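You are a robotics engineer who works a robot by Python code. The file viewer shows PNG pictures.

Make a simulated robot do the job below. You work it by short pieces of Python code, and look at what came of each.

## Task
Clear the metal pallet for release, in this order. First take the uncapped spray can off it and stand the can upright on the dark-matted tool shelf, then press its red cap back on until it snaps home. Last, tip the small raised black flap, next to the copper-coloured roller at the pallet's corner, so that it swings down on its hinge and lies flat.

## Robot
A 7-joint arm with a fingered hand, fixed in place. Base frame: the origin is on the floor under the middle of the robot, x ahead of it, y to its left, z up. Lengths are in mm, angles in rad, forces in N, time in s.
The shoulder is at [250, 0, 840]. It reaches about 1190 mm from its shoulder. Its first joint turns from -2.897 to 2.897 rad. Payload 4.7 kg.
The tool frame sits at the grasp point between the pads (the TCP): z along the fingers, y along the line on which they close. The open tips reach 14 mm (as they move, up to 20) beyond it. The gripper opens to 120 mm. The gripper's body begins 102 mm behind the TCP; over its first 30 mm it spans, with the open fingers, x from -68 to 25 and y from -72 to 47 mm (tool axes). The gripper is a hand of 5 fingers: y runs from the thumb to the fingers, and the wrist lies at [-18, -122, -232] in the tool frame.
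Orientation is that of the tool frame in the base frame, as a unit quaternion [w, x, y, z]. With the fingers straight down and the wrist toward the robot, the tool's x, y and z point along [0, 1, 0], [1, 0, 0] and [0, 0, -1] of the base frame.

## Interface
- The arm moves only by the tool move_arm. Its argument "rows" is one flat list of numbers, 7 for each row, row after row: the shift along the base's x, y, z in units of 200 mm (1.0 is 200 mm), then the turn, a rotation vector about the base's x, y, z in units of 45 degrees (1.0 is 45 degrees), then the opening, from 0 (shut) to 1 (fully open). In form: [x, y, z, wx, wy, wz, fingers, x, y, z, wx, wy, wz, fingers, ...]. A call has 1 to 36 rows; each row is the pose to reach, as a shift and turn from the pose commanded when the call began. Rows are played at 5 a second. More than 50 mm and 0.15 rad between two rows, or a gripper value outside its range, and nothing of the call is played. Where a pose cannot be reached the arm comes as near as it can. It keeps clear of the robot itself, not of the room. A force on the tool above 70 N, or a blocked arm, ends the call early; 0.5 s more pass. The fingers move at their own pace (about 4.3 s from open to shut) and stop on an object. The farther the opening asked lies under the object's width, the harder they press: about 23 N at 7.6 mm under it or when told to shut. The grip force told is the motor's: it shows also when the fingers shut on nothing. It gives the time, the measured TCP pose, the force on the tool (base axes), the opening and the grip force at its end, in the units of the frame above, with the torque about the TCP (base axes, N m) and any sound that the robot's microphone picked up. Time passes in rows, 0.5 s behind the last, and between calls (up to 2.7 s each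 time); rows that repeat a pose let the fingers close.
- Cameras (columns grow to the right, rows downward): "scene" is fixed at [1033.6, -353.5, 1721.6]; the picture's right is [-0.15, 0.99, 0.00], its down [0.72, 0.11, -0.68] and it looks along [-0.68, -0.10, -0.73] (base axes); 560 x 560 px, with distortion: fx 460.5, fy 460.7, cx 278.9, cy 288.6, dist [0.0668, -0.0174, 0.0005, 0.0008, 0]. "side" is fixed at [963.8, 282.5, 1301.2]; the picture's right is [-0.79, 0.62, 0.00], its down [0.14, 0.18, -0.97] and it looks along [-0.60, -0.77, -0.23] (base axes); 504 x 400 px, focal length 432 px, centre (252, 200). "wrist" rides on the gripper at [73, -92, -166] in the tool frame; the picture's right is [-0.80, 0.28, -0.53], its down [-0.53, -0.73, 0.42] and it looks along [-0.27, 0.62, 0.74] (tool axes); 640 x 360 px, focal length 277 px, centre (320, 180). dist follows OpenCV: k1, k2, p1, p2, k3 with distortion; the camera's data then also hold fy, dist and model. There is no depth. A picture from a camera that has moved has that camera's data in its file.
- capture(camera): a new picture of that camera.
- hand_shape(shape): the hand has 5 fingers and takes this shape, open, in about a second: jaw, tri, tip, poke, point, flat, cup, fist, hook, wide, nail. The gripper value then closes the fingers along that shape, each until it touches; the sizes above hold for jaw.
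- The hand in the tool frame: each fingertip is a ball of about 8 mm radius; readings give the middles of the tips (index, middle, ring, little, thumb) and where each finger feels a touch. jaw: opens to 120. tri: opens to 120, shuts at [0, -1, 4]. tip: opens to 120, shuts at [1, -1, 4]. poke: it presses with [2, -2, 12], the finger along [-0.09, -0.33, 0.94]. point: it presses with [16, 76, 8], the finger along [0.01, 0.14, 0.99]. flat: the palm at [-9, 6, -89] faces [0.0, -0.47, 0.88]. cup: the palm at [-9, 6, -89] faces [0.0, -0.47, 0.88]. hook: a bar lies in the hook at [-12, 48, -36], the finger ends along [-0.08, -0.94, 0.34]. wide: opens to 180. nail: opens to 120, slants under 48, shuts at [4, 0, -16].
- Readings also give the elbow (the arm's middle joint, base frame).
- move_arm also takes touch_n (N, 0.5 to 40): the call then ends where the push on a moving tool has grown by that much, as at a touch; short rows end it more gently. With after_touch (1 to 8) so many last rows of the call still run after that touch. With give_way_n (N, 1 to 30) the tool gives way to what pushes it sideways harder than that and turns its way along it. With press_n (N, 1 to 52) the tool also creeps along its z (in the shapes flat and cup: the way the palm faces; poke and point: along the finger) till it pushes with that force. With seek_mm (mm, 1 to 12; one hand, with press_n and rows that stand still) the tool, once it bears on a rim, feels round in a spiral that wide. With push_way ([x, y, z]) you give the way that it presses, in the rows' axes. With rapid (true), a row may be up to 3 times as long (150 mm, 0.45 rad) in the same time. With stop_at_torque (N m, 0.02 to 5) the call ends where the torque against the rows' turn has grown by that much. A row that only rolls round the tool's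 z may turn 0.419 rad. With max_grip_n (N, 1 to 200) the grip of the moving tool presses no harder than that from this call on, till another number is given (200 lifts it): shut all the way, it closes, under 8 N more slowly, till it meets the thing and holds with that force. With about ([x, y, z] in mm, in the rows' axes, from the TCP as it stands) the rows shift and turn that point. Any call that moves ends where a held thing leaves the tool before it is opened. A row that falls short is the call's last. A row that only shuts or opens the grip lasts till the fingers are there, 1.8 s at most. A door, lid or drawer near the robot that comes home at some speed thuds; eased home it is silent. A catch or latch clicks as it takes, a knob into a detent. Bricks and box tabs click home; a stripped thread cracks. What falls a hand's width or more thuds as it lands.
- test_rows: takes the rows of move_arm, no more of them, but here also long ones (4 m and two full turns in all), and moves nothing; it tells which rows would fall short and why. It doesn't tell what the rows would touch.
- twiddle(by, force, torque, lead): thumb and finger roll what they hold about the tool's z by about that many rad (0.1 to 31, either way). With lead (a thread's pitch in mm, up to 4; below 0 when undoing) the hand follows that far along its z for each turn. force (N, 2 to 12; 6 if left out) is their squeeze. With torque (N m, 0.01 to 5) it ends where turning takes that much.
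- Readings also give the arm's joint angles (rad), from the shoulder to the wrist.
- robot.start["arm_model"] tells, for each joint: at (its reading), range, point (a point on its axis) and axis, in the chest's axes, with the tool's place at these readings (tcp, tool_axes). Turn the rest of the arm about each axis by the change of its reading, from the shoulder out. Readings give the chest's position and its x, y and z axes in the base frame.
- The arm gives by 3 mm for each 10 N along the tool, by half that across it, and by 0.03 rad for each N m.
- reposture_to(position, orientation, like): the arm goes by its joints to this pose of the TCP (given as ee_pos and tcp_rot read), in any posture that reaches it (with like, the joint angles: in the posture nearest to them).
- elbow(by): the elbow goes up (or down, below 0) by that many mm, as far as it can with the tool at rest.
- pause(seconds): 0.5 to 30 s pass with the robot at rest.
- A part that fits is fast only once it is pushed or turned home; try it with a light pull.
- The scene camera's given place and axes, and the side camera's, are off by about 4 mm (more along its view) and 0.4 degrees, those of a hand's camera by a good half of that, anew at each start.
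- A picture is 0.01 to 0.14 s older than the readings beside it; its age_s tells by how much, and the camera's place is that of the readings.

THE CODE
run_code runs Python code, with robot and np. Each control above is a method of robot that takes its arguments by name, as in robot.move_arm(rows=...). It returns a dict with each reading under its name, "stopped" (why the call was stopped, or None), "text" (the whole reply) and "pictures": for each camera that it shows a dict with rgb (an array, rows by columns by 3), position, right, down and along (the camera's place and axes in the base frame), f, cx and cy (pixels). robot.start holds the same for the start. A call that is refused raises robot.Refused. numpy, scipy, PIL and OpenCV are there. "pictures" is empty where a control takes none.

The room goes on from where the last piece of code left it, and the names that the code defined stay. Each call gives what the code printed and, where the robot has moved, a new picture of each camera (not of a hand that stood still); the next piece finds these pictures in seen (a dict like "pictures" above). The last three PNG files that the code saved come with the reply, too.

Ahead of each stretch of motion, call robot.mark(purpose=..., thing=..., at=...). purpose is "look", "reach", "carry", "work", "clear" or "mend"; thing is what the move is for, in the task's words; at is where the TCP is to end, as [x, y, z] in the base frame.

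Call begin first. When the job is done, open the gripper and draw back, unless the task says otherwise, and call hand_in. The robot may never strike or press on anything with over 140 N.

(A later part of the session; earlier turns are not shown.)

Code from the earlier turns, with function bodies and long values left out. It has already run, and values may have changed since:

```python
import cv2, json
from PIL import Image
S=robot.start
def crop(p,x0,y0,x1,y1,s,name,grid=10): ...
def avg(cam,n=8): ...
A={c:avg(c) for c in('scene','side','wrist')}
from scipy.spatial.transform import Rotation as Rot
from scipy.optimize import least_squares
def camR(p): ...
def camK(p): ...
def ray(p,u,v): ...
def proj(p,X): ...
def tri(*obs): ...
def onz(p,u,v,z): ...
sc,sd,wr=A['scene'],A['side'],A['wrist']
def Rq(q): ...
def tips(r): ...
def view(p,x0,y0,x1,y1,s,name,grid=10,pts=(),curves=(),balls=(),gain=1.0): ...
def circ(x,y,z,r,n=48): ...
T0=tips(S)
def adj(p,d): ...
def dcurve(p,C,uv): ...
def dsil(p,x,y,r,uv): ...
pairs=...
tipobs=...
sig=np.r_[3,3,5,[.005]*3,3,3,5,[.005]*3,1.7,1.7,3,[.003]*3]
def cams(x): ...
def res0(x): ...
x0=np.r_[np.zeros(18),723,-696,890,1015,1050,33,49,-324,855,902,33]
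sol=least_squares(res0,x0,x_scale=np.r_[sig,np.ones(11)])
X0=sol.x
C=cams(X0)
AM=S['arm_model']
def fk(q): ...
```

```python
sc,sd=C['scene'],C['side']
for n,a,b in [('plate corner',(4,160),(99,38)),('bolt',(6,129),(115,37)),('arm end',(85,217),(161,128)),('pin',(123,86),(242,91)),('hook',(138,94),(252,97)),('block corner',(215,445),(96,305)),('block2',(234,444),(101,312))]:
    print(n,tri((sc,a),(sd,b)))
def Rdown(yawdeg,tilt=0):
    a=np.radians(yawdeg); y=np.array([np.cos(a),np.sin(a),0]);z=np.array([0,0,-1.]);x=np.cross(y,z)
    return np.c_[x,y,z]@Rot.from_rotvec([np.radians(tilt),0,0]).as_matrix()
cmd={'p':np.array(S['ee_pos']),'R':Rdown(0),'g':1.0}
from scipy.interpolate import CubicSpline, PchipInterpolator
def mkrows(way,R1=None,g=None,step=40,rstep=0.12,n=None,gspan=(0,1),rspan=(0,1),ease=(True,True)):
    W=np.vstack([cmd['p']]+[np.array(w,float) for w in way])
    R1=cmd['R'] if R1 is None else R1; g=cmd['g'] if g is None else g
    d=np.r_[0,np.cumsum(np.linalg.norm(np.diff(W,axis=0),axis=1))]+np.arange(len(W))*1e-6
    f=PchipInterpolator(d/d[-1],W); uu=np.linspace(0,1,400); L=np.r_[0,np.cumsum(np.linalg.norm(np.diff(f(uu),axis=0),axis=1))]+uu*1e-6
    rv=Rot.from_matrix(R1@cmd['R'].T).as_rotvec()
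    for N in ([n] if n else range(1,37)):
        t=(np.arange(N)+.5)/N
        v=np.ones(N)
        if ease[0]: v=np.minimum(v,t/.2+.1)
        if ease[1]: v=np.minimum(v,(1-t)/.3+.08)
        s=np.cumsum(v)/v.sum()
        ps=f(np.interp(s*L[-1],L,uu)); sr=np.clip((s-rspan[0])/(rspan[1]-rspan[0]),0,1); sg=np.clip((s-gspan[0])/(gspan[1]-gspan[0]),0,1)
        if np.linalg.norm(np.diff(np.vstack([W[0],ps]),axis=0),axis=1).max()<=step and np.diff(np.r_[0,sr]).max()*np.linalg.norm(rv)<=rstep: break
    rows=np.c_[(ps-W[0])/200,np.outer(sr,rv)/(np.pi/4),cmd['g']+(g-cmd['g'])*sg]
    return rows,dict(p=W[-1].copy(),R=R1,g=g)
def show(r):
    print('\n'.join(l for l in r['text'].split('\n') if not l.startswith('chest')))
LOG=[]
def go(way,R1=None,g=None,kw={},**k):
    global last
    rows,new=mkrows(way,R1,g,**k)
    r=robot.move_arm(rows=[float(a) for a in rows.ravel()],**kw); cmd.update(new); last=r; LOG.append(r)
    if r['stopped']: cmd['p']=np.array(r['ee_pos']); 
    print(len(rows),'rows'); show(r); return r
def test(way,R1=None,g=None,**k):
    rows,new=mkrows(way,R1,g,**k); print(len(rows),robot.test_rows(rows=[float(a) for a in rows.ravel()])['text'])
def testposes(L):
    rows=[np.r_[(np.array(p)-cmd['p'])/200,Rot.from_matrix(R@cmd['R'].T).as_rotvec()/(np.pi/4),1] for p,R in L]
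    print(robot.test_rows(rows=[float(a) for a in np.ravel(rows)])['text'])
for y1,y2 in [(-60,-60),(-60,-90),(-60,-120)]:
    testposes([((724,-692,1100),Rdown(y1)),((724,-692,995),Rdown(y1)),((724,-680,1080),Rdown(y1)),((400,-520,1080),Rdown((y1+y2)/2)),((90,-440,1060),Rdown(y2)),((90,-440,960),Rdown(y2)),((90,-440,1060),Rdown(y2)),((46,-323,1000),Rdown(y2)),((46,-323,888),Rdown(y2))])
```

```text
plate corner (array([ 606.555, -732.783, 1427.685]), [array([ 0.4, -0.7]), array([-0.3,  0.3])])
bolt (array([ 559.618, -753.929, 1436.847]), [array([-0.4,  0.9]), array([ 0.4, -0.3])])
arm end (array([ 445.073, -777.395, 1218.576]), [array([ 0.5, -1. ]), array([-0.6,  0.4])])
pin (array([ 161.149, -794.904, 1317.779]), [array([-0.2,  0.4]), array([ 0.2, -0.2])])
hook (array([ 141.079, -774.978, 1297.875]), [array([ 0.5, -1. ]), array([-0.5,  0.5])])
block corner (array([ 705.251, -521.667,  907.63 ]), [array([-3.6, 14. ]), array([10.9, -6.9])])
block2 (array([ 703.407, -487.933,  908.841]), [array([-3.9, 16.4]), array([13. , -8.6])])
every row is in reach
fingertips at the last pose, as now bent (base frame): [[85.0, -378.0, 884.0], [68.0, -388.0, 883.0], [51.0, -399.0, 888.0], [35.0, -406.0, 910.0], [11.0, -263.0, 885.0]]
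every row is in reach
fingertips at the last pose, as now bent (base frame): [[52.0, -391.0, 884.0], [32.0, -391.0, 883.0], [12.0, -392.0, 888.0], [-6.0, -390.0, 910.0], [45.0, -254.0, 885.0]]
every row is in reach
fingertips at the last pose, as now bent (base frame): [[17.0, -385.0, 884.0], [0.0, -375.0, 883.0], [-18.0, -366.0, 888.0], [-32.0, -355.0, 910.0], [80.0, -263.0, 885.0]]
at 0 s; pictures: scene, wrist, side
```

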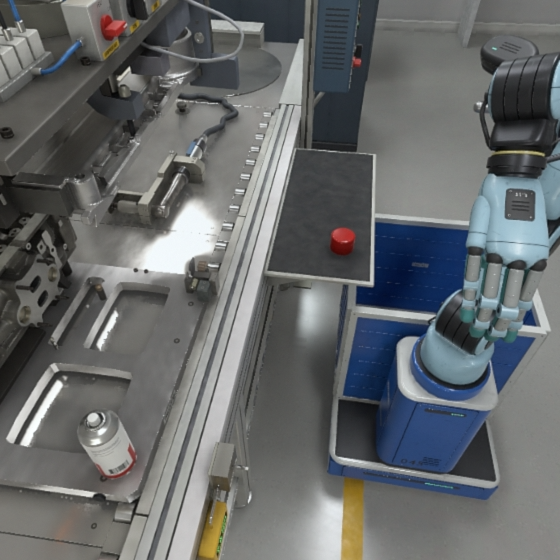

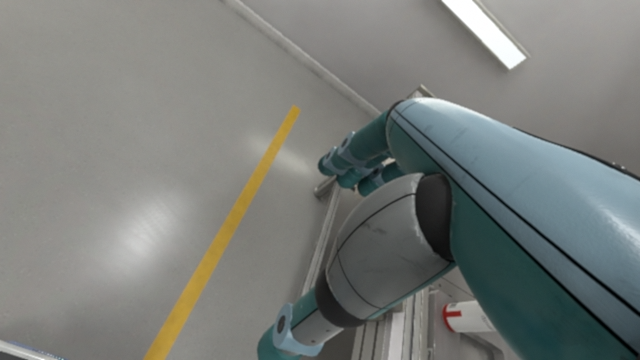

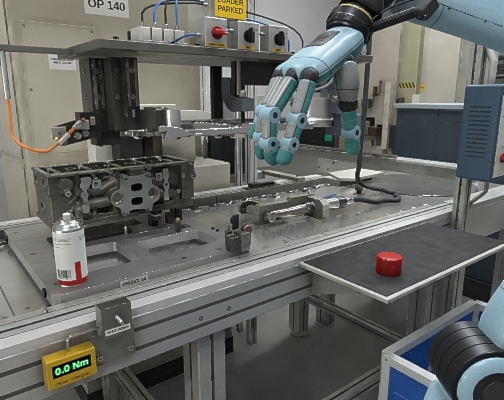

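```python
Rg=Rdown(-60); can=np.array([724,-692,0.])
pg=can-Rg@[-3,0,0]+[0,0,1002]
robot.mark(purpose='reach',thing='spray can',at=[float(a) for a in pg])
r=robot.hand_shape(shape='tri'); show(r)
r=go([(650,-430,1185),pg+[0,0,88]],Rg,g=0.9,step=45)
```

```text
t: 0.9
ee_pos: [540.8, -115.1, 1228.7]
tcp_rot: [0.0, 0.707, 0.707, 0.001]
contact_force: [0.5, -0.1, 0.2]
wrist_torque: [0.02, 0.02, 0.01]
opening: 118.5
grasp_force: 0.1
shape: tri
fingertips: [[9.9, 68.0, 3.5], [-11.2, 67.9, 5.0], [-29.8, -8.2, -63.6], [-44.6, -9.5, -67.5], [-0.6, -68.2, 2.3]]
joint angles: [0.67, -0.536, 0.115, 1.684, 0.391, 1.361, -0.649]
elbow: [104.4, 116.2, 1287.2]
18 rows
t: 5.0
ee_pos: [724.9, -689.7, 1088.5]
tcp_rot: [-0.001, 0.966, 0.259, -0.001]
contact_force: [0.6, -0.1, -0.8]
wrist_torque: [0.01, -0.02, 0.01]
opening: 107.0
grasp_force: 0.0
shape: tri
fingertips: [[9.5, 63.2, 4.0], [-10.1, 62.7, 5.4], [-29.7, -8.0, -66.2], [-43.2, -10.1, -72.6], [0.7, -62.7, 4.8]]
joint angles: [0.981, 0.499, 0.105, 0.855, -0.045, 1.04, 0.075]
elbow: [407.0, -240.3, 1227.6]
joints allow a turn about the tool's z of: [1.047, -1.047]
at 5 s; pictures: scene, wrist, side
```

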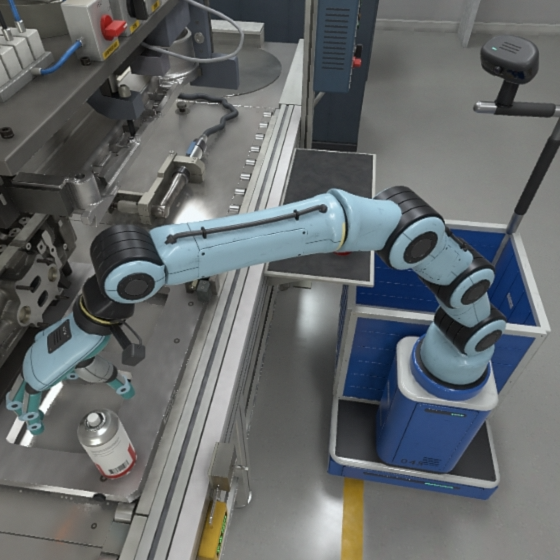

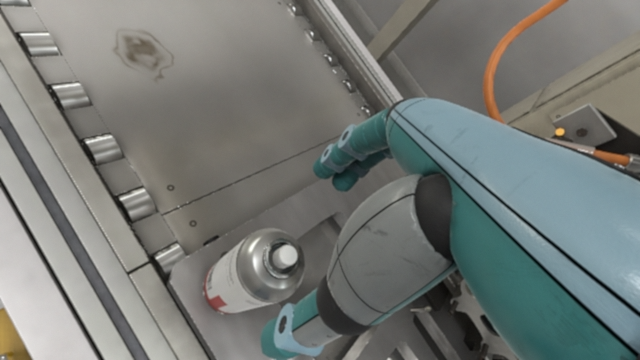

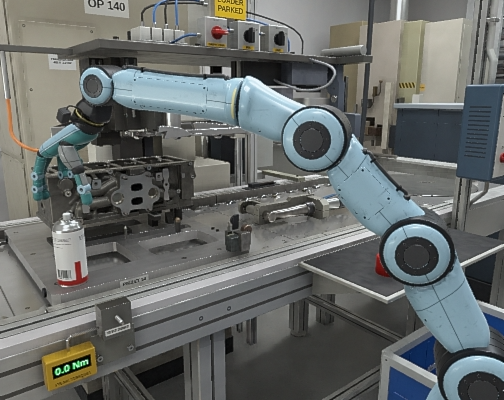

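```python
def snap(n=6):
    return {c:avg(c,n) for c in('scene','side','wrist')}
def cal(B,x=None):
    x=X0 if x is None else x
    return {c:adj(B[c],x[6*i:6*i+6]) for i,c in enumerate(('scene','side','wrist'))}
A1=snap(); r1=last; C1=cal(A1); T1=tips(r1)
def cancurves(x,y,z0): return [circ(x,y,z0,32.5),circ(x,y,z0+126,32.5),circ(x,y,z0+159.5,7.5)]
cc=cancurves(724,-692,891.4)
view(C1['wrist'],190,130,380,360,5,'a.png',curves=cc,balls=[(t,8) for t in T1])
view(C1['side'],15,110,125,300,6,'b.png',curves=cc,balls=[(t,8) for t in T1])
view(C1['scene'],0,330,160,490,6,'c.png',curves=cc,balls=[(t,8) for t in T1])
```

```text
at 5 s; pictures: a.png, b.png, c.png
```

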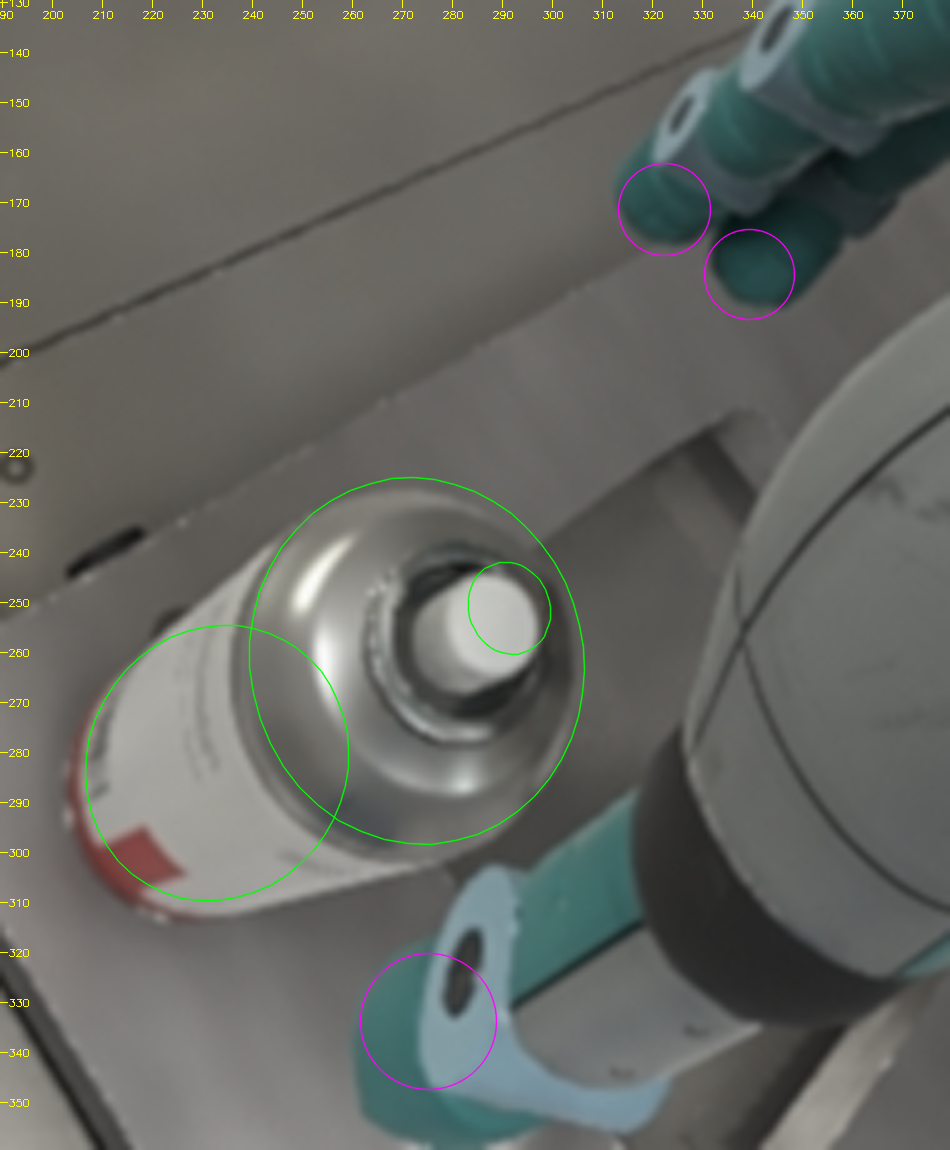

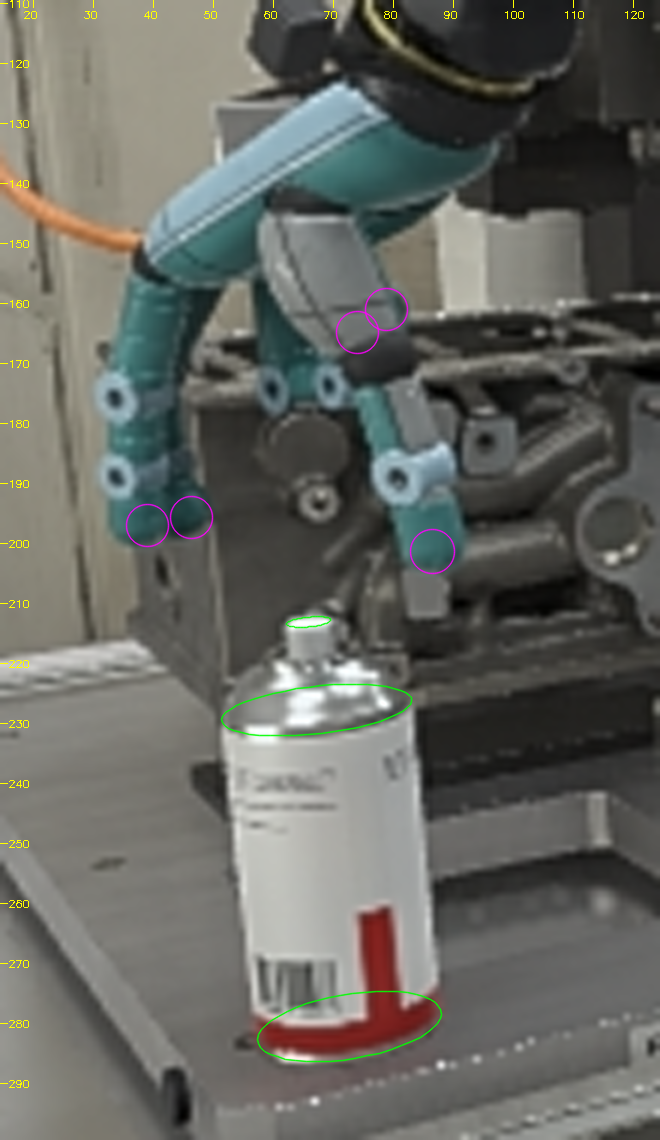

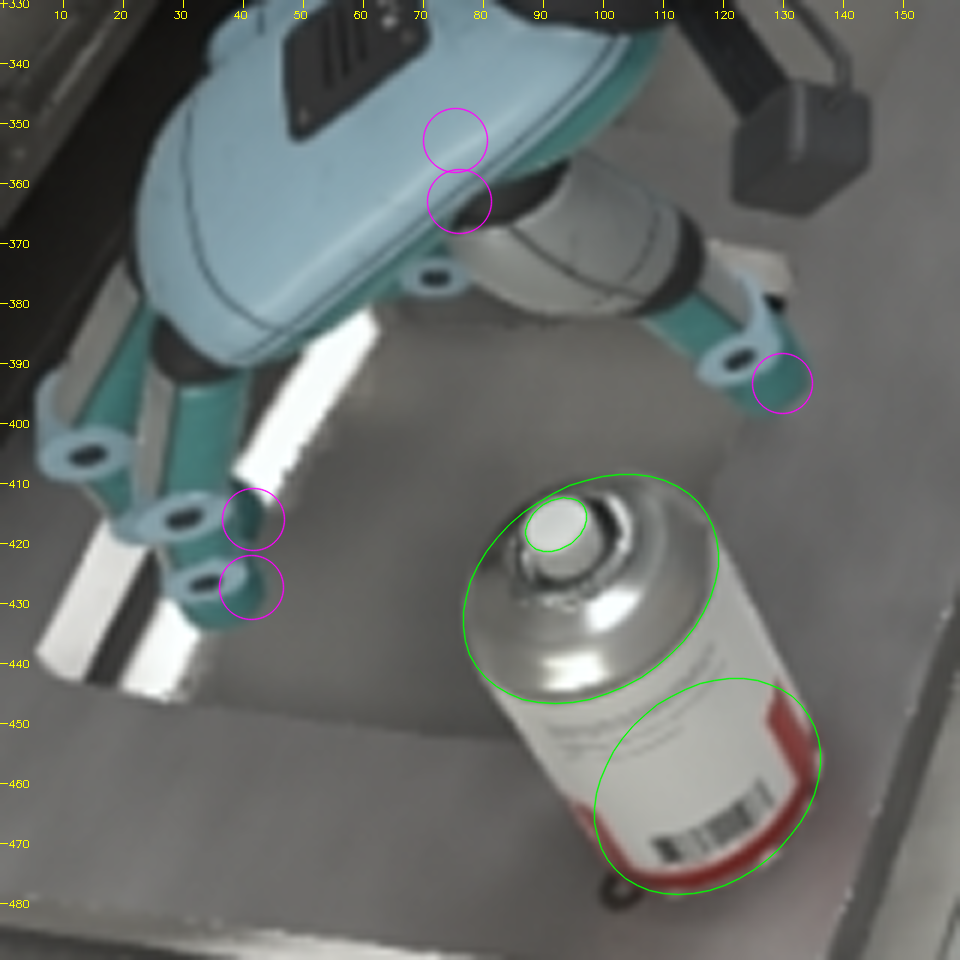

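```python
tipobs1={'scene':{0:(37.7,428.3),1:(38,416.5),4:(128,393)},'side':{0:(37.8,196.3),1:(45.3,194.8),4:(87,200.3)},'wrist':{0:(322,168.3),1:(341.3,181.3)}}
def res1(x):
    r=list(res0(x)); C=cal(A1,x); cx,cy,z0,z1,z2,R=x[18:24]; w=C['wrist']
    for c in tipobs1:
        for i,uv in tipobs1[c].items(): r+=list((proj(C[c],T1[i])[0]-uv)/(2 if c=='wrist' else 1.1))
    r+=list((proj(w,[cx,cy,z2])[0]-(288.2,253.5))/.6)
    r+=[dsil(w,cx,cy,R,uv)/.7 for uv in [(243,239),(213,264),(270,304),(235,312.5)]]
    r+=[dcurve(w,circ(cx,cy,z1,R),np.array(uv))/.8 for uv in [(235.5,262),(241,283)]]
    r+=[dcurve(w,circ(cx,cy,z0,R),np.array(uv))/.8 for uv in [(203,288),(215,310)]]
    return np.array(r)
sol=least_squares(res1,X0,x_scale=np.r_[sig,np.ones(11)]);X0=sol.x
print(X0[:18].reshape(3,6));print(X0[18:],sol.cost); print(np.sqrt(np.diag(np.linalg.inv(sol.jac.T@sol.jac)))[18:])
C=cams(X0);C1=cal(A1)
def campose_tool(p,r): 
    R=Rq(r['tcp_rot']); return R.T@(p['position']-r['ee_pos']), camR(p)@R
print(campose_tool(A['wrist'],S));print(campose_tool(A1['wrist'],r1))
```

```text
[[ 1.919  0.249  8.128 -0.002 -0.004  0.002]
 [ 1.335  1.625 -1.18   0.     0.001  0.001]
 [ 1.181  2.071  2.838 -0.     0.    -0.003]]
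[ 723.422 -687.963  892.662 1018.536 1051.364   32.461   49.59  -320.609  860.426  905.949   32.188] 19.257089351043806
[0.529 0.867 1.461 1.34  1.165 0.283 3.211 1.684 2.296 2.076 0.499]
(array([  72.333,  -91.067, -164.827]), array([[-0.804,  0.279, -0.525],
       [-0.531, -0.734,  0.423],
       [-0.268,  0.619,  0.738]]))
(array([  71.907,  -89.694, -166.883]), array([[-0.804,  0.279, -0.524],
       [-0.531, -0.733,  0.425],
       [-0.265,  0.621,  0.738]]))
at 5 s; pictures: none, as the robot has not moved
```

```python
pg=np.array([723.4,-688,1005])
robot.mark(purpose='reach',thing='spray can',at=[float(a) for a in pg])
r=go([pg],g=0.72,step=20,gspan=(0.2,1))
def grip(g,n=1,**kw):
    global last
    r=robot.move_arm(rows=[0,0,0,0,0,0,g]*n,**kw); cmd['g']=g; last=r; LOG.append(r); show(r); return r
if not r['stopped'] and np.linalg.norm(r['contact_force'])<3:
    r=grip(0.45,2,max_grip_n=18)
```

```text
6 rows
t: 6.8
ee_pos: [722.5, -687.9, 1004.3]
tcp_rot: [-0.001, 0.966, 0.259, -0.001]
contact_force: [-0.4, 0.1, -0.3]
wrist_torque: [0.01, -0.03, 0.0]
opening: 84.5
grasp_force: 0.1
shape: tri
fingertips: [[9.8, 50.8, 5.6], [-11.0, 52.2, 4.9], [-29.4, -9.0, -65.8], [-43.2, -10.1, -72.6], [0.5, -50.7, 3.6]]
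joint angles: [0.981, 0.415, 0.218, 1.031, -0.054, 0.834, 0.089]
elbow: [405.3, -229.1, 1235.1]
joints allow a turn about the tool's z of: [1.571, -1.396]
t: 8.7
ee_pos: [722.5, -688.0, 1004.6]
tcp_rot: [0.0, 0.966, 0.259, 0.0]
contact_force: [-0.6, 0.3, -0.4]
mean force: [0.03, 0.1, -0.01]
wrist_torque: [-0.01, 0.02, -0.02]
opening: 57.3
grasp_force: 11.0
shape: tri
fingertips: [[9.6, 38.3, 5.1], [-10.7, 37.1, 5.4], [-29.1, -8.1, -75.0], [-42.5, -8.5, -82.1], [0.8, -38.3, 4.4]]
touch: [[8.4, 32.1, 4.6], [-9.1, 30.8, 4.9], -, -, [1.6, -33.2, 4.1]]
joint angles: [0.981, 0.414, 0.218, 1.031, -0.054, 0.834, 0.089]
elbow: [405.3, -229.1, 1235.1]
joints allow a turn about the tool's z of: [1.571, -1.396]
at 9 s; pictures: scene, wrist, side
```

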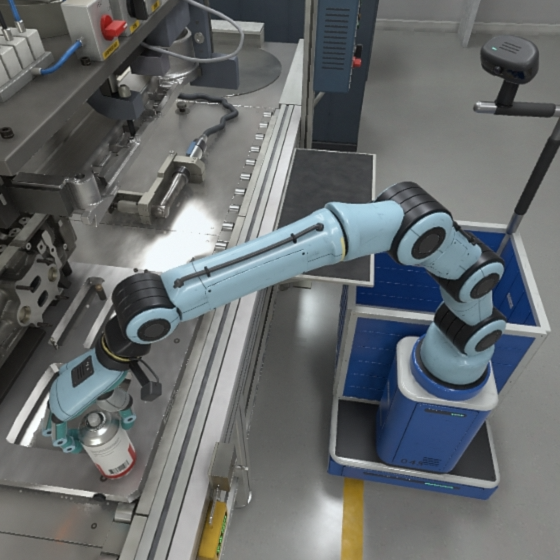

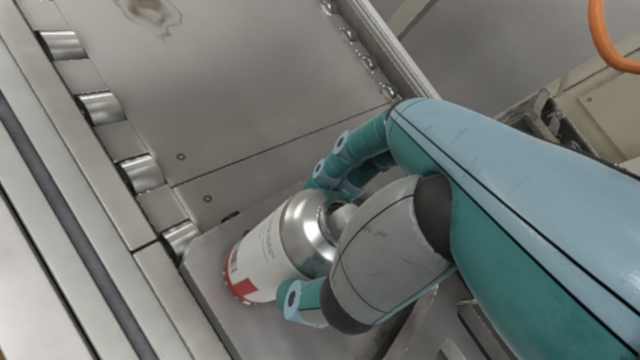

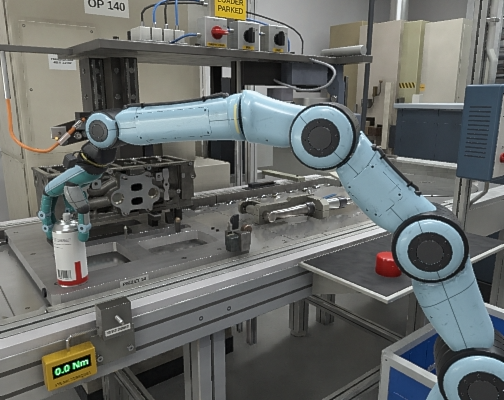

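```python
A2=snap(4); r2=last
Rs=Rdown(-110); ps=np.array([85,-448,972.])
robot.mark(purpose='carry',thing='spray can',at=[float(a) for a in ps])
cmd['g']=0.39
r=go([pg+[0,2,30],(700,-655,1070),(450,-525,1085),(150,-455,1060),ps+[2,0,45],ps+[0,0,16]],Rs,step=36,rspan=(0.05,0.92))
```

```text
28 rows
t: 14.9
ee_pos: [81.3, -449.0, 986.9]
tcp_rot: [0.0, 0.985, -0.172, 0.0]
contact_force: [0.2, 0.0, -3.2]
wrist_torque: [-0.01, -0.01, 0.0]
opening: 57.0
grasp_force: 18.0
shape: tri
fingertips: [[10.2, 37.4, 5.0], [-10.7, 36.7, 4.9], [-30.5, -5.5, -78.9], [-44.1, -5.7, -84.3], [1.1, -38.7, 3.1]]
touch: [[8.1, 32.3, 5.6], [-8.1, 30.8, 5.2], -, -, [2.4, -33.0, 3.3]]
joint angles: [1.979, -0.44, 0.408, 1.899, 0.063, 0.628, -0.099]
elbow: [277.2, 61.9, 1303.0]
joints allow a turn about the tool's z of: [2.967, -2.967]
at 15 s; pictures: scene, wrist, side
```

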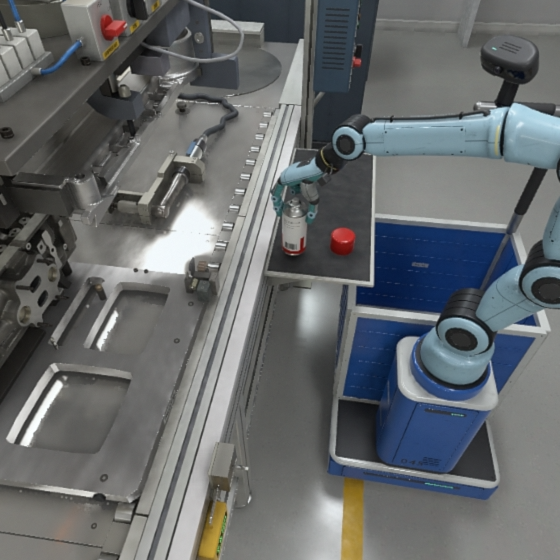

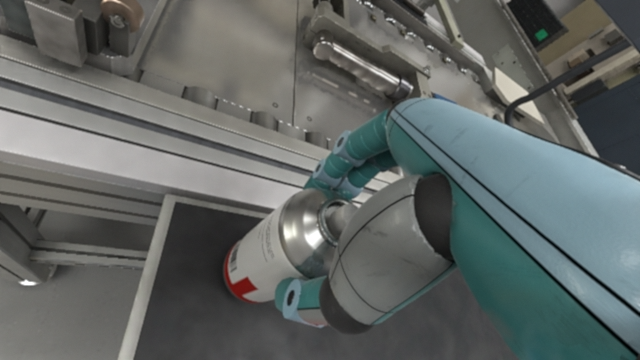

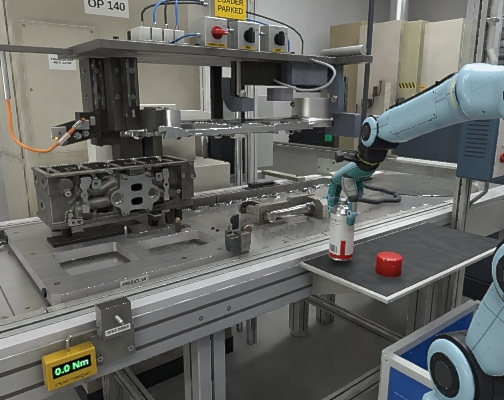

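```python
A3=snap(4); r3=last
r=go([cmd['p']+[0,0,-24]],n=10,ease=(False,False),kw=dict(touch_n=2.5))
```

```text
10 rows
t: 17.0
ee_pos: [85.3, -448.1, 976.3]
tcp_rot: [0.0, 0.985, -0.172, 0.0]
contact_force: [-0.3, 0.5, -2.0]
wrist_torque: [0.01, 0.01, 0.02]
opening: 57.0
grasp_force: 18.5
shape: tri
fingertips: [[10.2, 37.4, 5.0], [-10.7, 36.7, 4.9], [-30.5, -5.5, -78.9], [-44.1, -5.7, -84.3], [-0.3, -39.2, 3.1]]
touch: [[7.6, 31.5, 5.0], [-9.2, 30.6, 4.9], -, -, [1.5, -33.2, 3.2]]
joint angles: [1.976, -0.443, 0.421, 1.916, 0.063, 0.604, -0.098]
elbow: [274.7, 63.7, 1304.4]
joints allow a turn about the tool's z of: [2.967, -2.967]
stopped in row 8: the force on the tool changed by as much as was asked; the commanded pose now lies on the row's line, as far along as the tool got
at 17 s; pictures: scene, wrist, side
```

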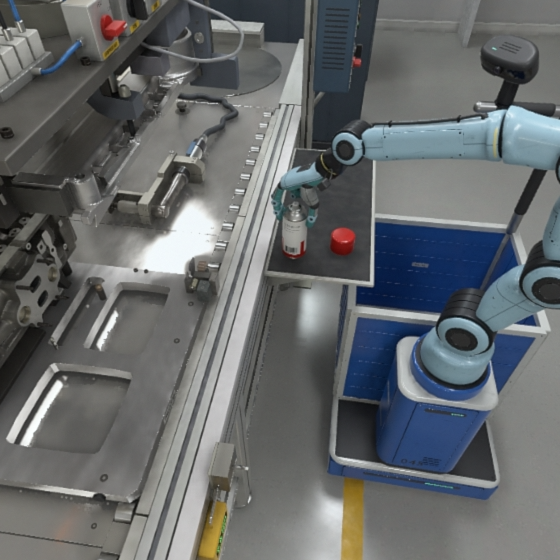

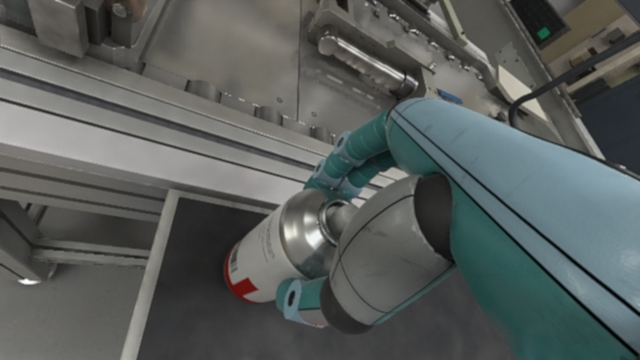

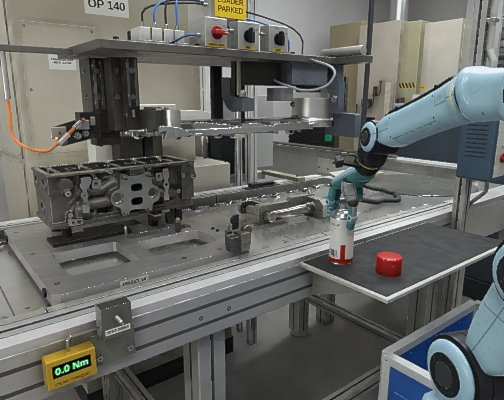

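```python
A4=snap(6); r4=last; C4=cal(A4)
cc=cancurves(85,-448,863.5)
view(C4['wrist'],200,150,380,340,5,'a.png',curves=cc,balls=[(t,8) for t in tips(r4)])
view(C4['side'],310,170,380,280,9,'b.png',curves=cc,balls=[(t,8) for t in tips(r4)])
view(C4['scene'],260,170,330,270,9,'c.png',curves=cc,balls=[(t,8) for t in tips(r4)])
for a,b in((A2,r2),(A3,r3),(A4,r4)): print(campose_tool(a['wrist'],b)[0], fk(b['joint angles'])[0], b['ee_pos'])
```

```text
[  73.267  -90.83  -165.1  ] [ 722.033 -688.07  1005.185] [722.5, -688.0, 1004.6]
[  75.486  -91.71  -166.   ] [  83.223 -449.385  988.164] [81.3, -449.0, 986.9]
[  73.165  -89.598 -165.4  ] [  84.882 -448.56   975.654] [85.3, -448.1, 976.3]
at 17 s; pictures: a.png, b.png, c.png
```

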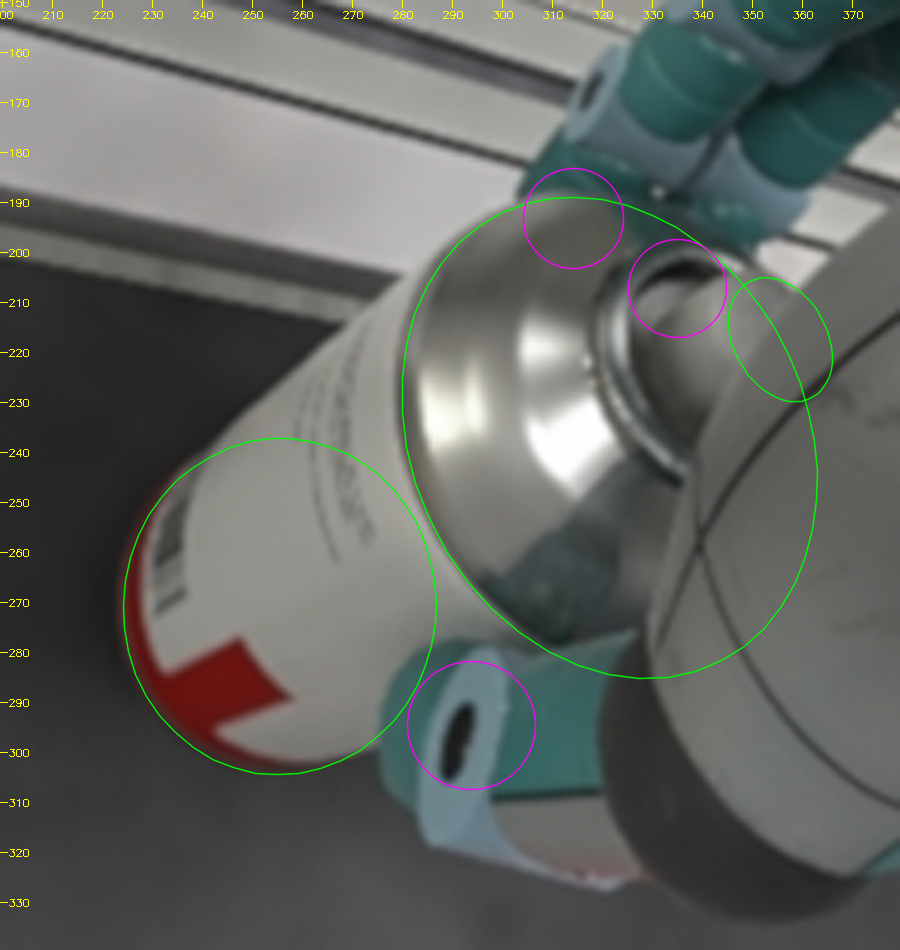

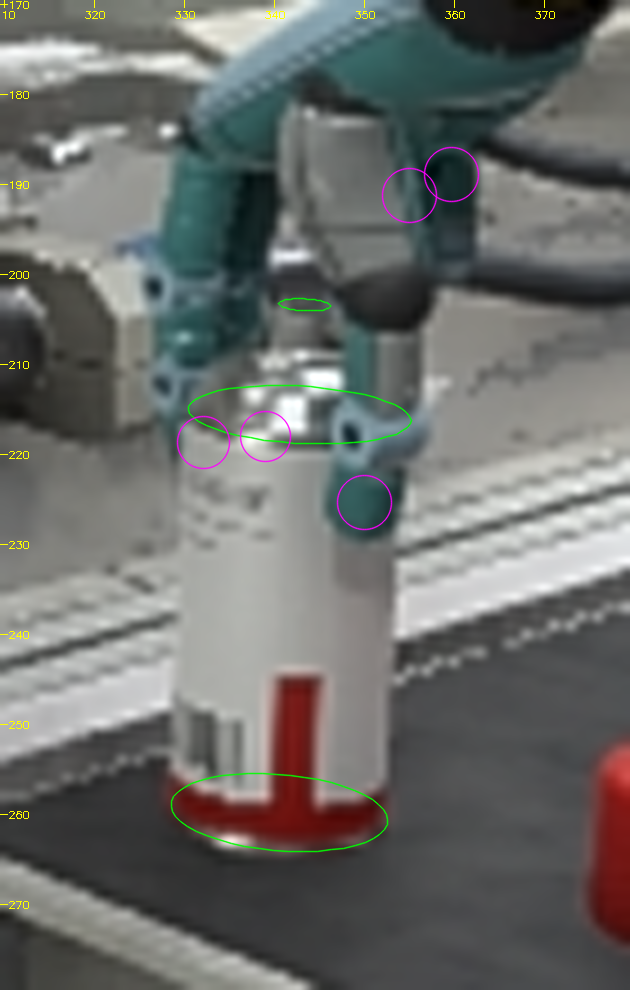

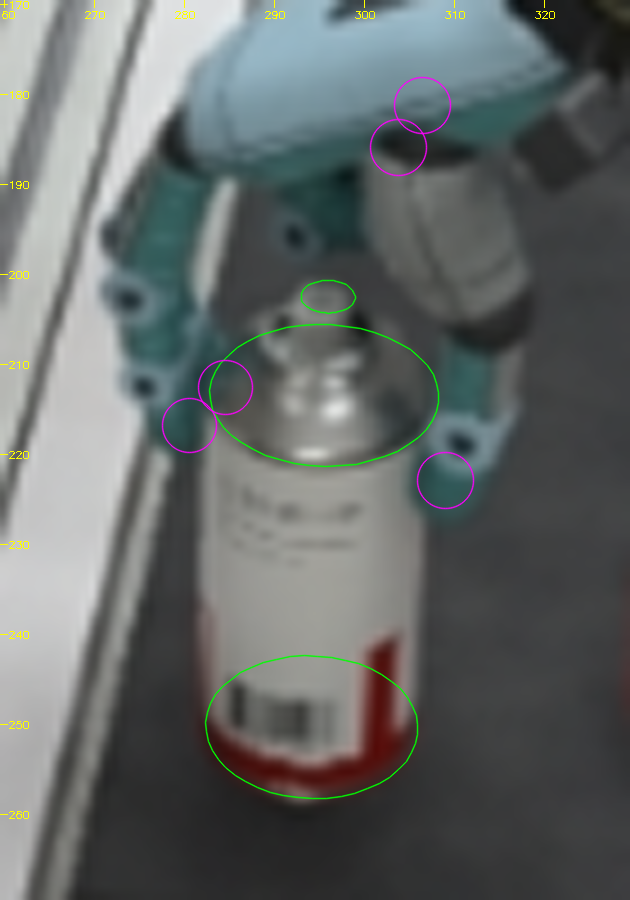

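```python
cmd['p']=np.array([85,-448,976.])
robot.mark(purpose='clear',thing='spray can',at=[85,-448,1055])
r=robot.move_arm(rows=[0,0,-1/200,0,0,0,0.39, 0,0,-1/200,0,0,0,0.76]); cmd['p'][2]-=1; cmd['g']=0.76; show(r)
assert r['opening']>80
pc=np.array([52,-320,892.])
robot.mark(purpose='reach',thing='red cap',at=[float(a) for a in pc])
r=go([(85,-448,1030),(82,-435,1056),(60,-350,1050),(53,-322,1000),(52,-320,945)],step=30)
```

```text
t: 19.0
ee_pos: [85.3, -448.2, 976.5]
tcp_rot: [0.0, 0.985, -0.172, 0.0]
contact_force: [0.6, 0.9, -0.3]
wrist_torque: [0.01, 0.01, -0.01]
opening: 91.4
grasp_force: 0.0
shape: tri
fingertips: [[9.6, 54.5, 5.8], [-9.5, 53.9, 5.4], [-29.8, -8.0, -67.0], [-43.3, -9.1, -75.2], [-0.1, -54.0, 4.2]]
joint angles: [1.976, -0.443, 0.422, 1.918, 0.063, 0.6, -0.098]
elbow: [274.7, 63.7, 1304.4]
joints allow a turn about the tool's z of: [2.967, -2.967]
13 rows
t: 22.1
ee_pos: [50.2, -321.4, 945.9]
tcp_rot: [0.0, 0.985, -0.172, 0.0]
contact_force: [-0.4, -0.4, 0.7]
wrist_torque: [0.0, -0.01, 0.01]
opening: 91.4
grasp_force: 0.1
shape: tri
fingertips: [[9.6, 54.5, 5.8], [-9.5, 53.9, 5.4], [-29.8, -8.2, -65.5], [-42.5, -9.4, -72.6], [-0.1, -54.0, 4.2]]
joint angles: [2.29, -0.656, 0.45, 2.114, 0.37, 0.653, -0.6]
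elbow: [350.3, 117.8, 1281.2]
joints allow a turn about the tool's z of: [0.175, -2.793]
at 22 s; pictures: scene, wrist, side
```

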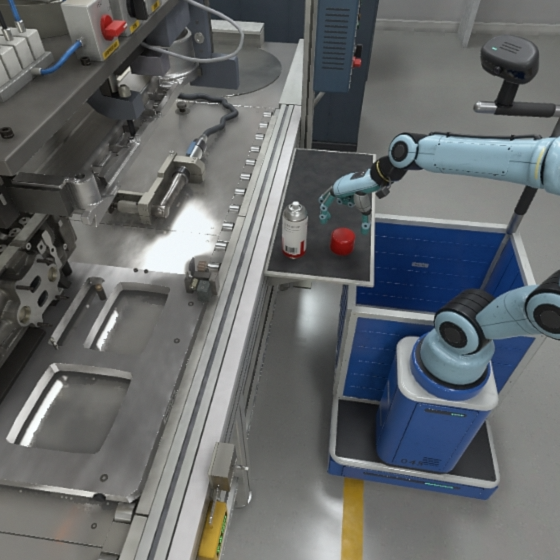

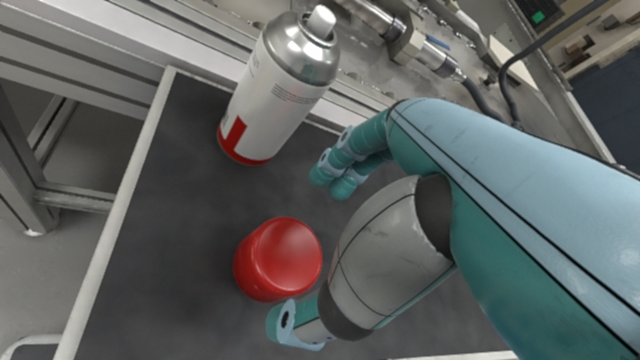

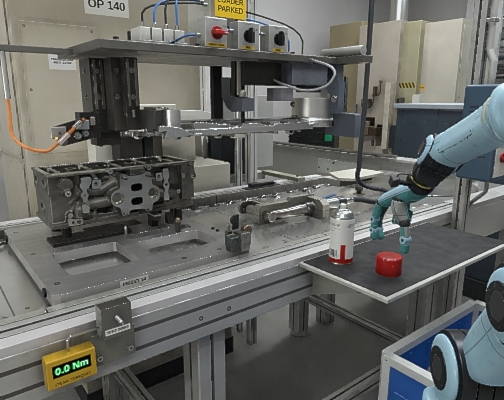

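```python
A5=snap(6); r5=last; C5=cal(A5)
def capcurves(x,y,z0,R=32.3): return [circ(x,y,z0,R),circ(x,y,z0+45.5,R-3)]
cc=cancurves(85,-448.5,863.5)+capcurves(52,-320,863.5)
view(C5['wrist'],220,200,340,320,8,'a.png',curves=cc)
view(C5['wrist'],200,0,360,180,6,'b.png',curves=cc)
view(C5['scene'],270,185,380,270,9,'c.png',curves=cc,balls=[(t,8) for t in tips(r5)])
print(campose_tool(A5['wrist'],r5)[0], fk(r5['joint angles'])[0])
```

```text
[  74.745  -92.293 -164.6  ] [  50.27  -321.274  945.656]
at 22 s; pictures: a.png, b.png, c.png
```

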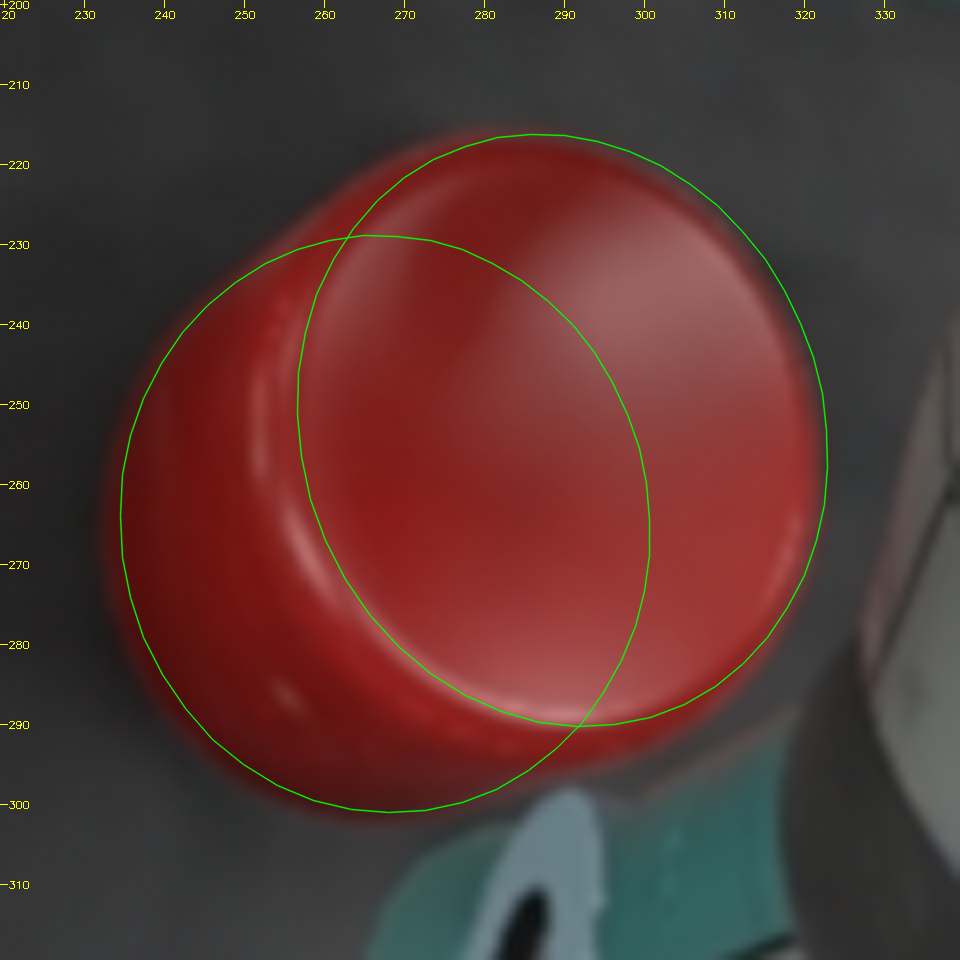

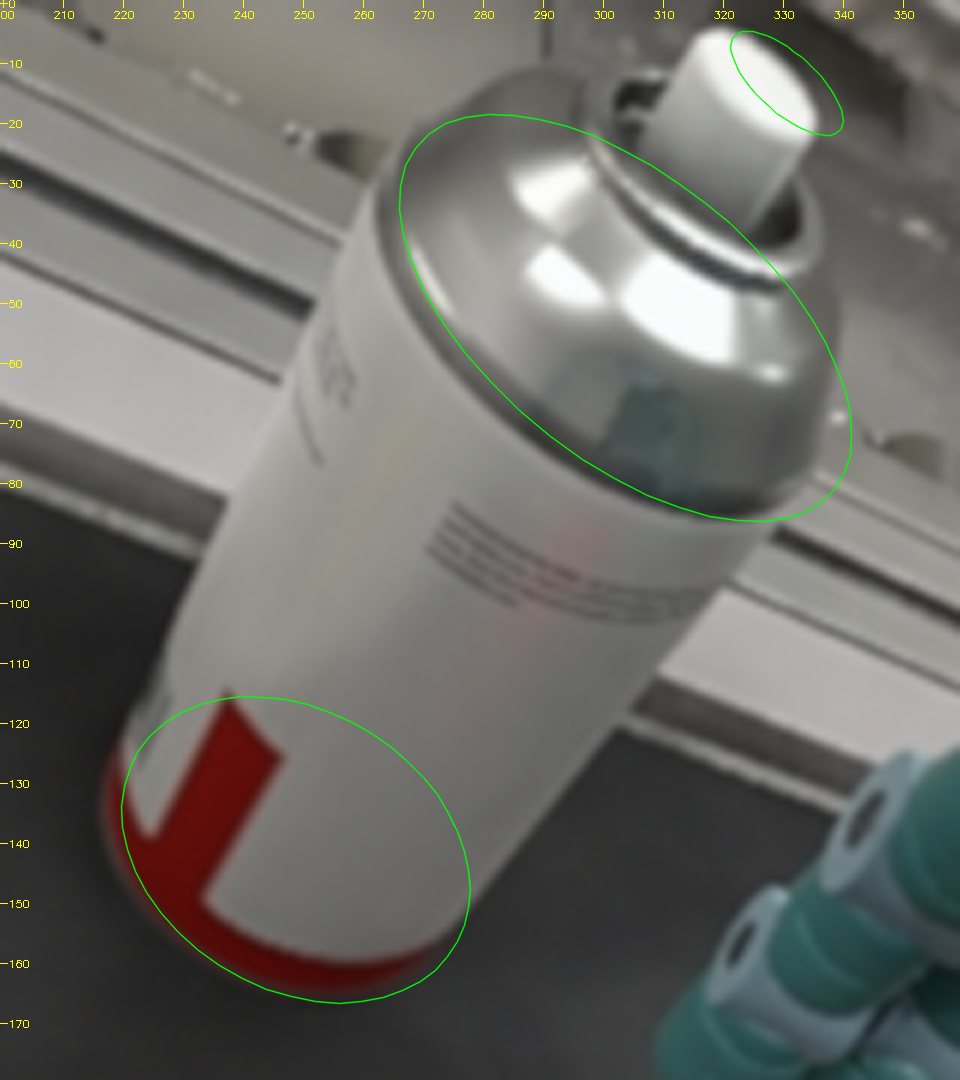

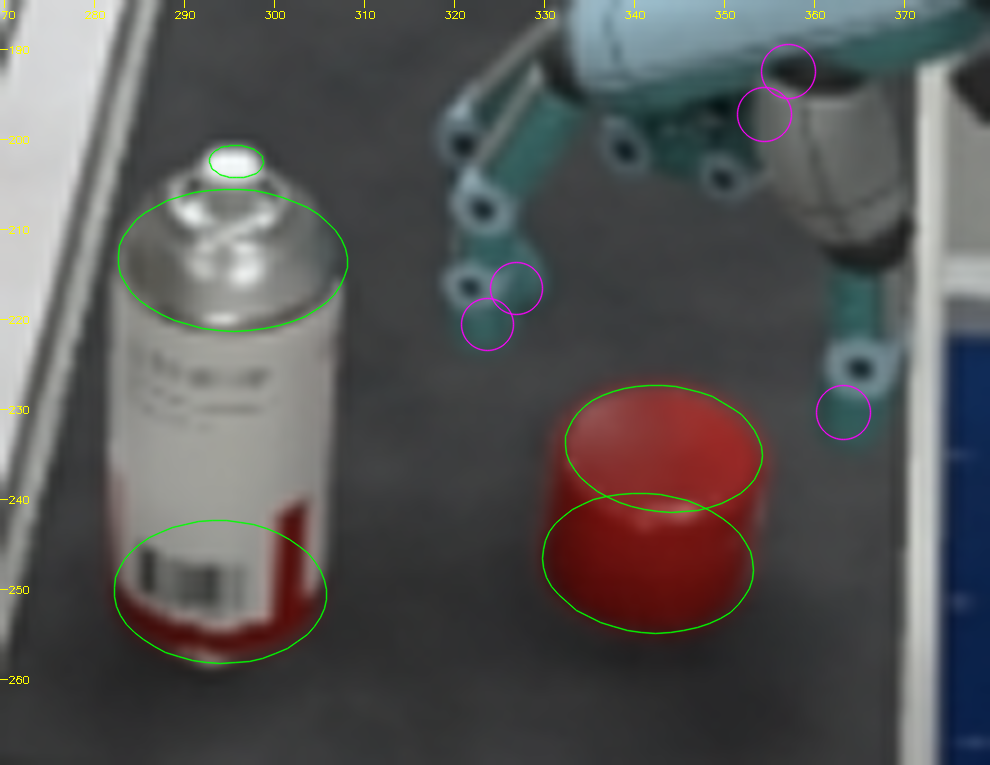

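```python
for i in range(3):
    q=robot.capture(camera='wrist'); print({k:v for k,v in q.items() if k not in('pictures',)}, q['pictures']['wrist']['position'],q['pictures']['wrist']['age_s'])
print(r5['pictures'].keys(), [ (c,r5['pictures'][c]['position']) for c in r5['pictures']], seen['wrist']['position'])
w=C5['wrist']
def fcan(x):
    cx,cy,z0=x; R=32.5
    r=list((proj(w,[cx,cy,z0+158.7])[0]-(325.3,13))/.6)
    r+=[dsil(w,cx,cy,R,uv)/.7 for uv in [(256.5,40),(232.5,92),(224,113),(329,87),(302,121),(280,148)]]
    r+=[dcurve(w,circ(cx,cy,z0+126,R),np.array(uv))/.8 for uv in [(266,49),(285,71),(305,82.5),(320,85.5)]]
    r+=[dcurve(w,circ(cx,cy,z0,R),np.array(uv))/.8 for uv in [(222,150),(236,161),(252,165)]]
    return r
s=least_squares(fcan,[85,-448,863]);print(s.x,s.cost)
def fcap(x):
    cx,cy,R=x; z0=863.5
    r=[dsil(w,cx,cy,R,uv)/.7 for uv in [(255,229.5),(280,299.7)]]
    r+=[dcurve(w,circ(cx,cy,z0,R),np.array(uv))/.8 for uv in [(240,242),(232.3,265),(238,287),(250,298.5),(265,302.3)]]
    return r
s=least_squares(fcap,[52,-320,32]);print(s.x,s.cost)
```

```text
{'stopped': None, 'text': 'taken', 'taken': ''} [ 151.8 -259.9 1110.5] 0.04
{'stopped': None, 'text': 'taken', 'taken': ''} [ 151.8 -259.9 1110.5] 0.04
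{'stopped': None, 'text': 'taken', 'taken': ''} [ 151.8 -259.9 1110.5] 0.04
dict_keys([]) [] [ 151.8 -259.9 1110.5]
[  88.052 -448.893  862.155] 2.673719168107513
[  54.488 -318.197   31.746] 0.38401871721201614
at 22 s; pictures: none, as the robot has not moved
```

```python
pc=np.array([53.3,-318.7,896.])
robot.mark(purpose='reach',thing='red cap',at=[float(a) for a in pc])
r=go([pc],g=0.68,step=16,gspan=(0.3,1))
if not r['stopped'] and np.linalg.norm(r['contact_force'])<3:
    r=grip(0.37,2,max_grip_n=23)
```

```text
4 rows
t: 23.5
ee_pos: [53.9, -320.4, 894.7]
tcp_rot: [0.0, 0.985, -0.172, 0.0]
contact_force: [0.1, 0.2, 0.4]
wrist_torque: [0.01, 0.01, 0.0]
opening: 83.7
grasp_force: 0.0
shape: tri
fingertips: [[10.0, 48.7, 4.9], [-10.5, 49.0, 5.3], [-29.8, -8.2, -65.5], [-42.5, -9.4, -72.6], [0.6, -50.2, 3.7]]
joint angles: [2.29, -0.668, 0.522, 2.175, 0.436, 0.545, -0.681]
elbow: [344.2, 110.5, 1277.7]
joints allow a turn about the tool's z of: [0.0, -2.793]
t: 25.4
ee_pos: [53.9, -320.4, 894.6]
tcp_rot: [0.0, 0.985, -0.172, 0.0]
contact_force: [0.8, -0.6, 0.4]
mean force: [0.06, 0.03, 0.21]
wrist_torque: [-0.02, 0.02, 0.03]
opening: 54.6
grasp_force: 23.7
shape: tri
fingertips: [[11.2, 34.9, 5.2], [-10.1, 36.1, 5.8], [-30.3, -7.7, -74.8], [-43.1, -8.4, -82.2], [0.5, -40.3, 4.3]]
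touch: [[9.5, 30.2, 4.6], [-9.5, 30.9, 4.7], -, -, [-0.3, -33.6, 4.7]]
joint angles: [2.288, -0.668, 0.522, 2.175, 0.436, 0.545, -0.681]
elbow: [348.3, 112.1, 1278.5]
joints allow a turn about the tool's z of: [0.0, -2.793]
at 25 s; pictures: scene, wrist, side
```

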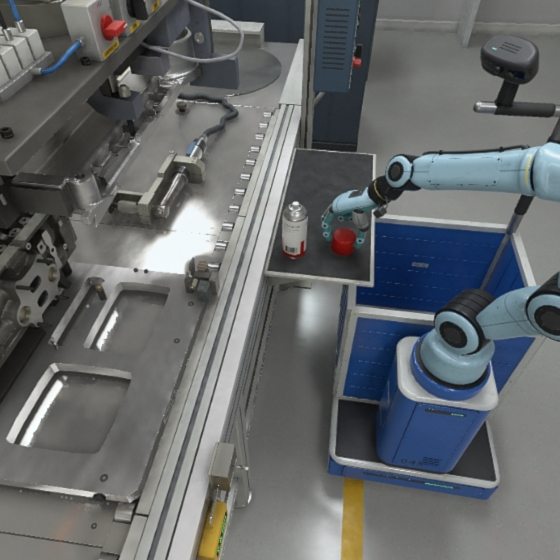

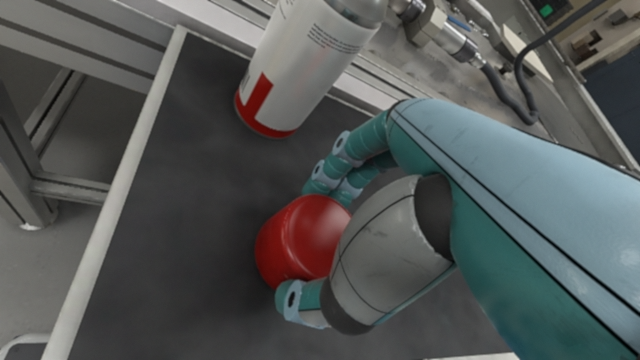

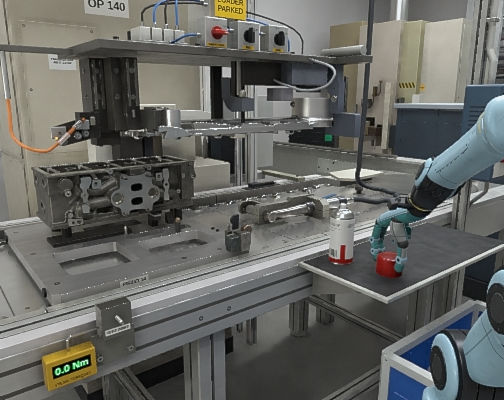

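```python
A6=snap(4); r6=last
robot.mark(purpose='carry',thing='red cap',at=[86,-448,1025])
r=go([(55,-322,960),(60,-345,1055),(76,-410,1082),(86,-448,1072),(86,-448,1058)],step=30)
A7=snap(6); r7=last; C7=cal(A7)
print(campose_tool(A7['wrist'],r7)[0], fk(r7['joint angles'])[0])
p=np.array(r7['ee_pos'])+Rs@[0.5,-1.3,31.5]
cc=cancurves(86,-448,863)+capcurves(*p)
view(C7['wrist'],195,180,365,330,6,'a.png',curves=cc)
view(C7['side'],315,160,375,230,14,'b.png',curves=cc)
view(C7['scene'],265,160,330,230,14,'c.png',curves=cc)
```

```text
13 rows
t: 28.6
ee_pos: [85.2, -445.2, 1057.7]
tcp_rot: [0.0, 0.985, -0.172, 0.0]
contact_force: [-0.6, -0.3, -1.2]
wrist_torque: [0.0, -0.04, -0.05]
opening: 54.3
grasp_force: 23.0
shape: tri
fingertips: [[11.2, 34.9, 5.2], [-10.1, 36.1, 5.8], [-30.7, -5.0, -78.1], [-44.7, -7.3, -83.7], [0.9, -39.9, 2.6]]
touch: [[8.9, 30.2, 5.1], [-8.9, 30.3, 5.2], -, -, [-1.0, -34.2, 3.4]]
joint angles: [1.977, -0.424, 0.328, 1.808, 0.052, 0.784, -0.084]
elbow: [284.4, 74.0, 1311.0]
joints allow a turn about the tool's z of: [2.443, -2.443]
[  74.263  -91.269 -164.9  ] [  85.803 -445.682 1058.147]
at 29 s; pictures: scene, wrist, side, a.png, b.png, c.png
```

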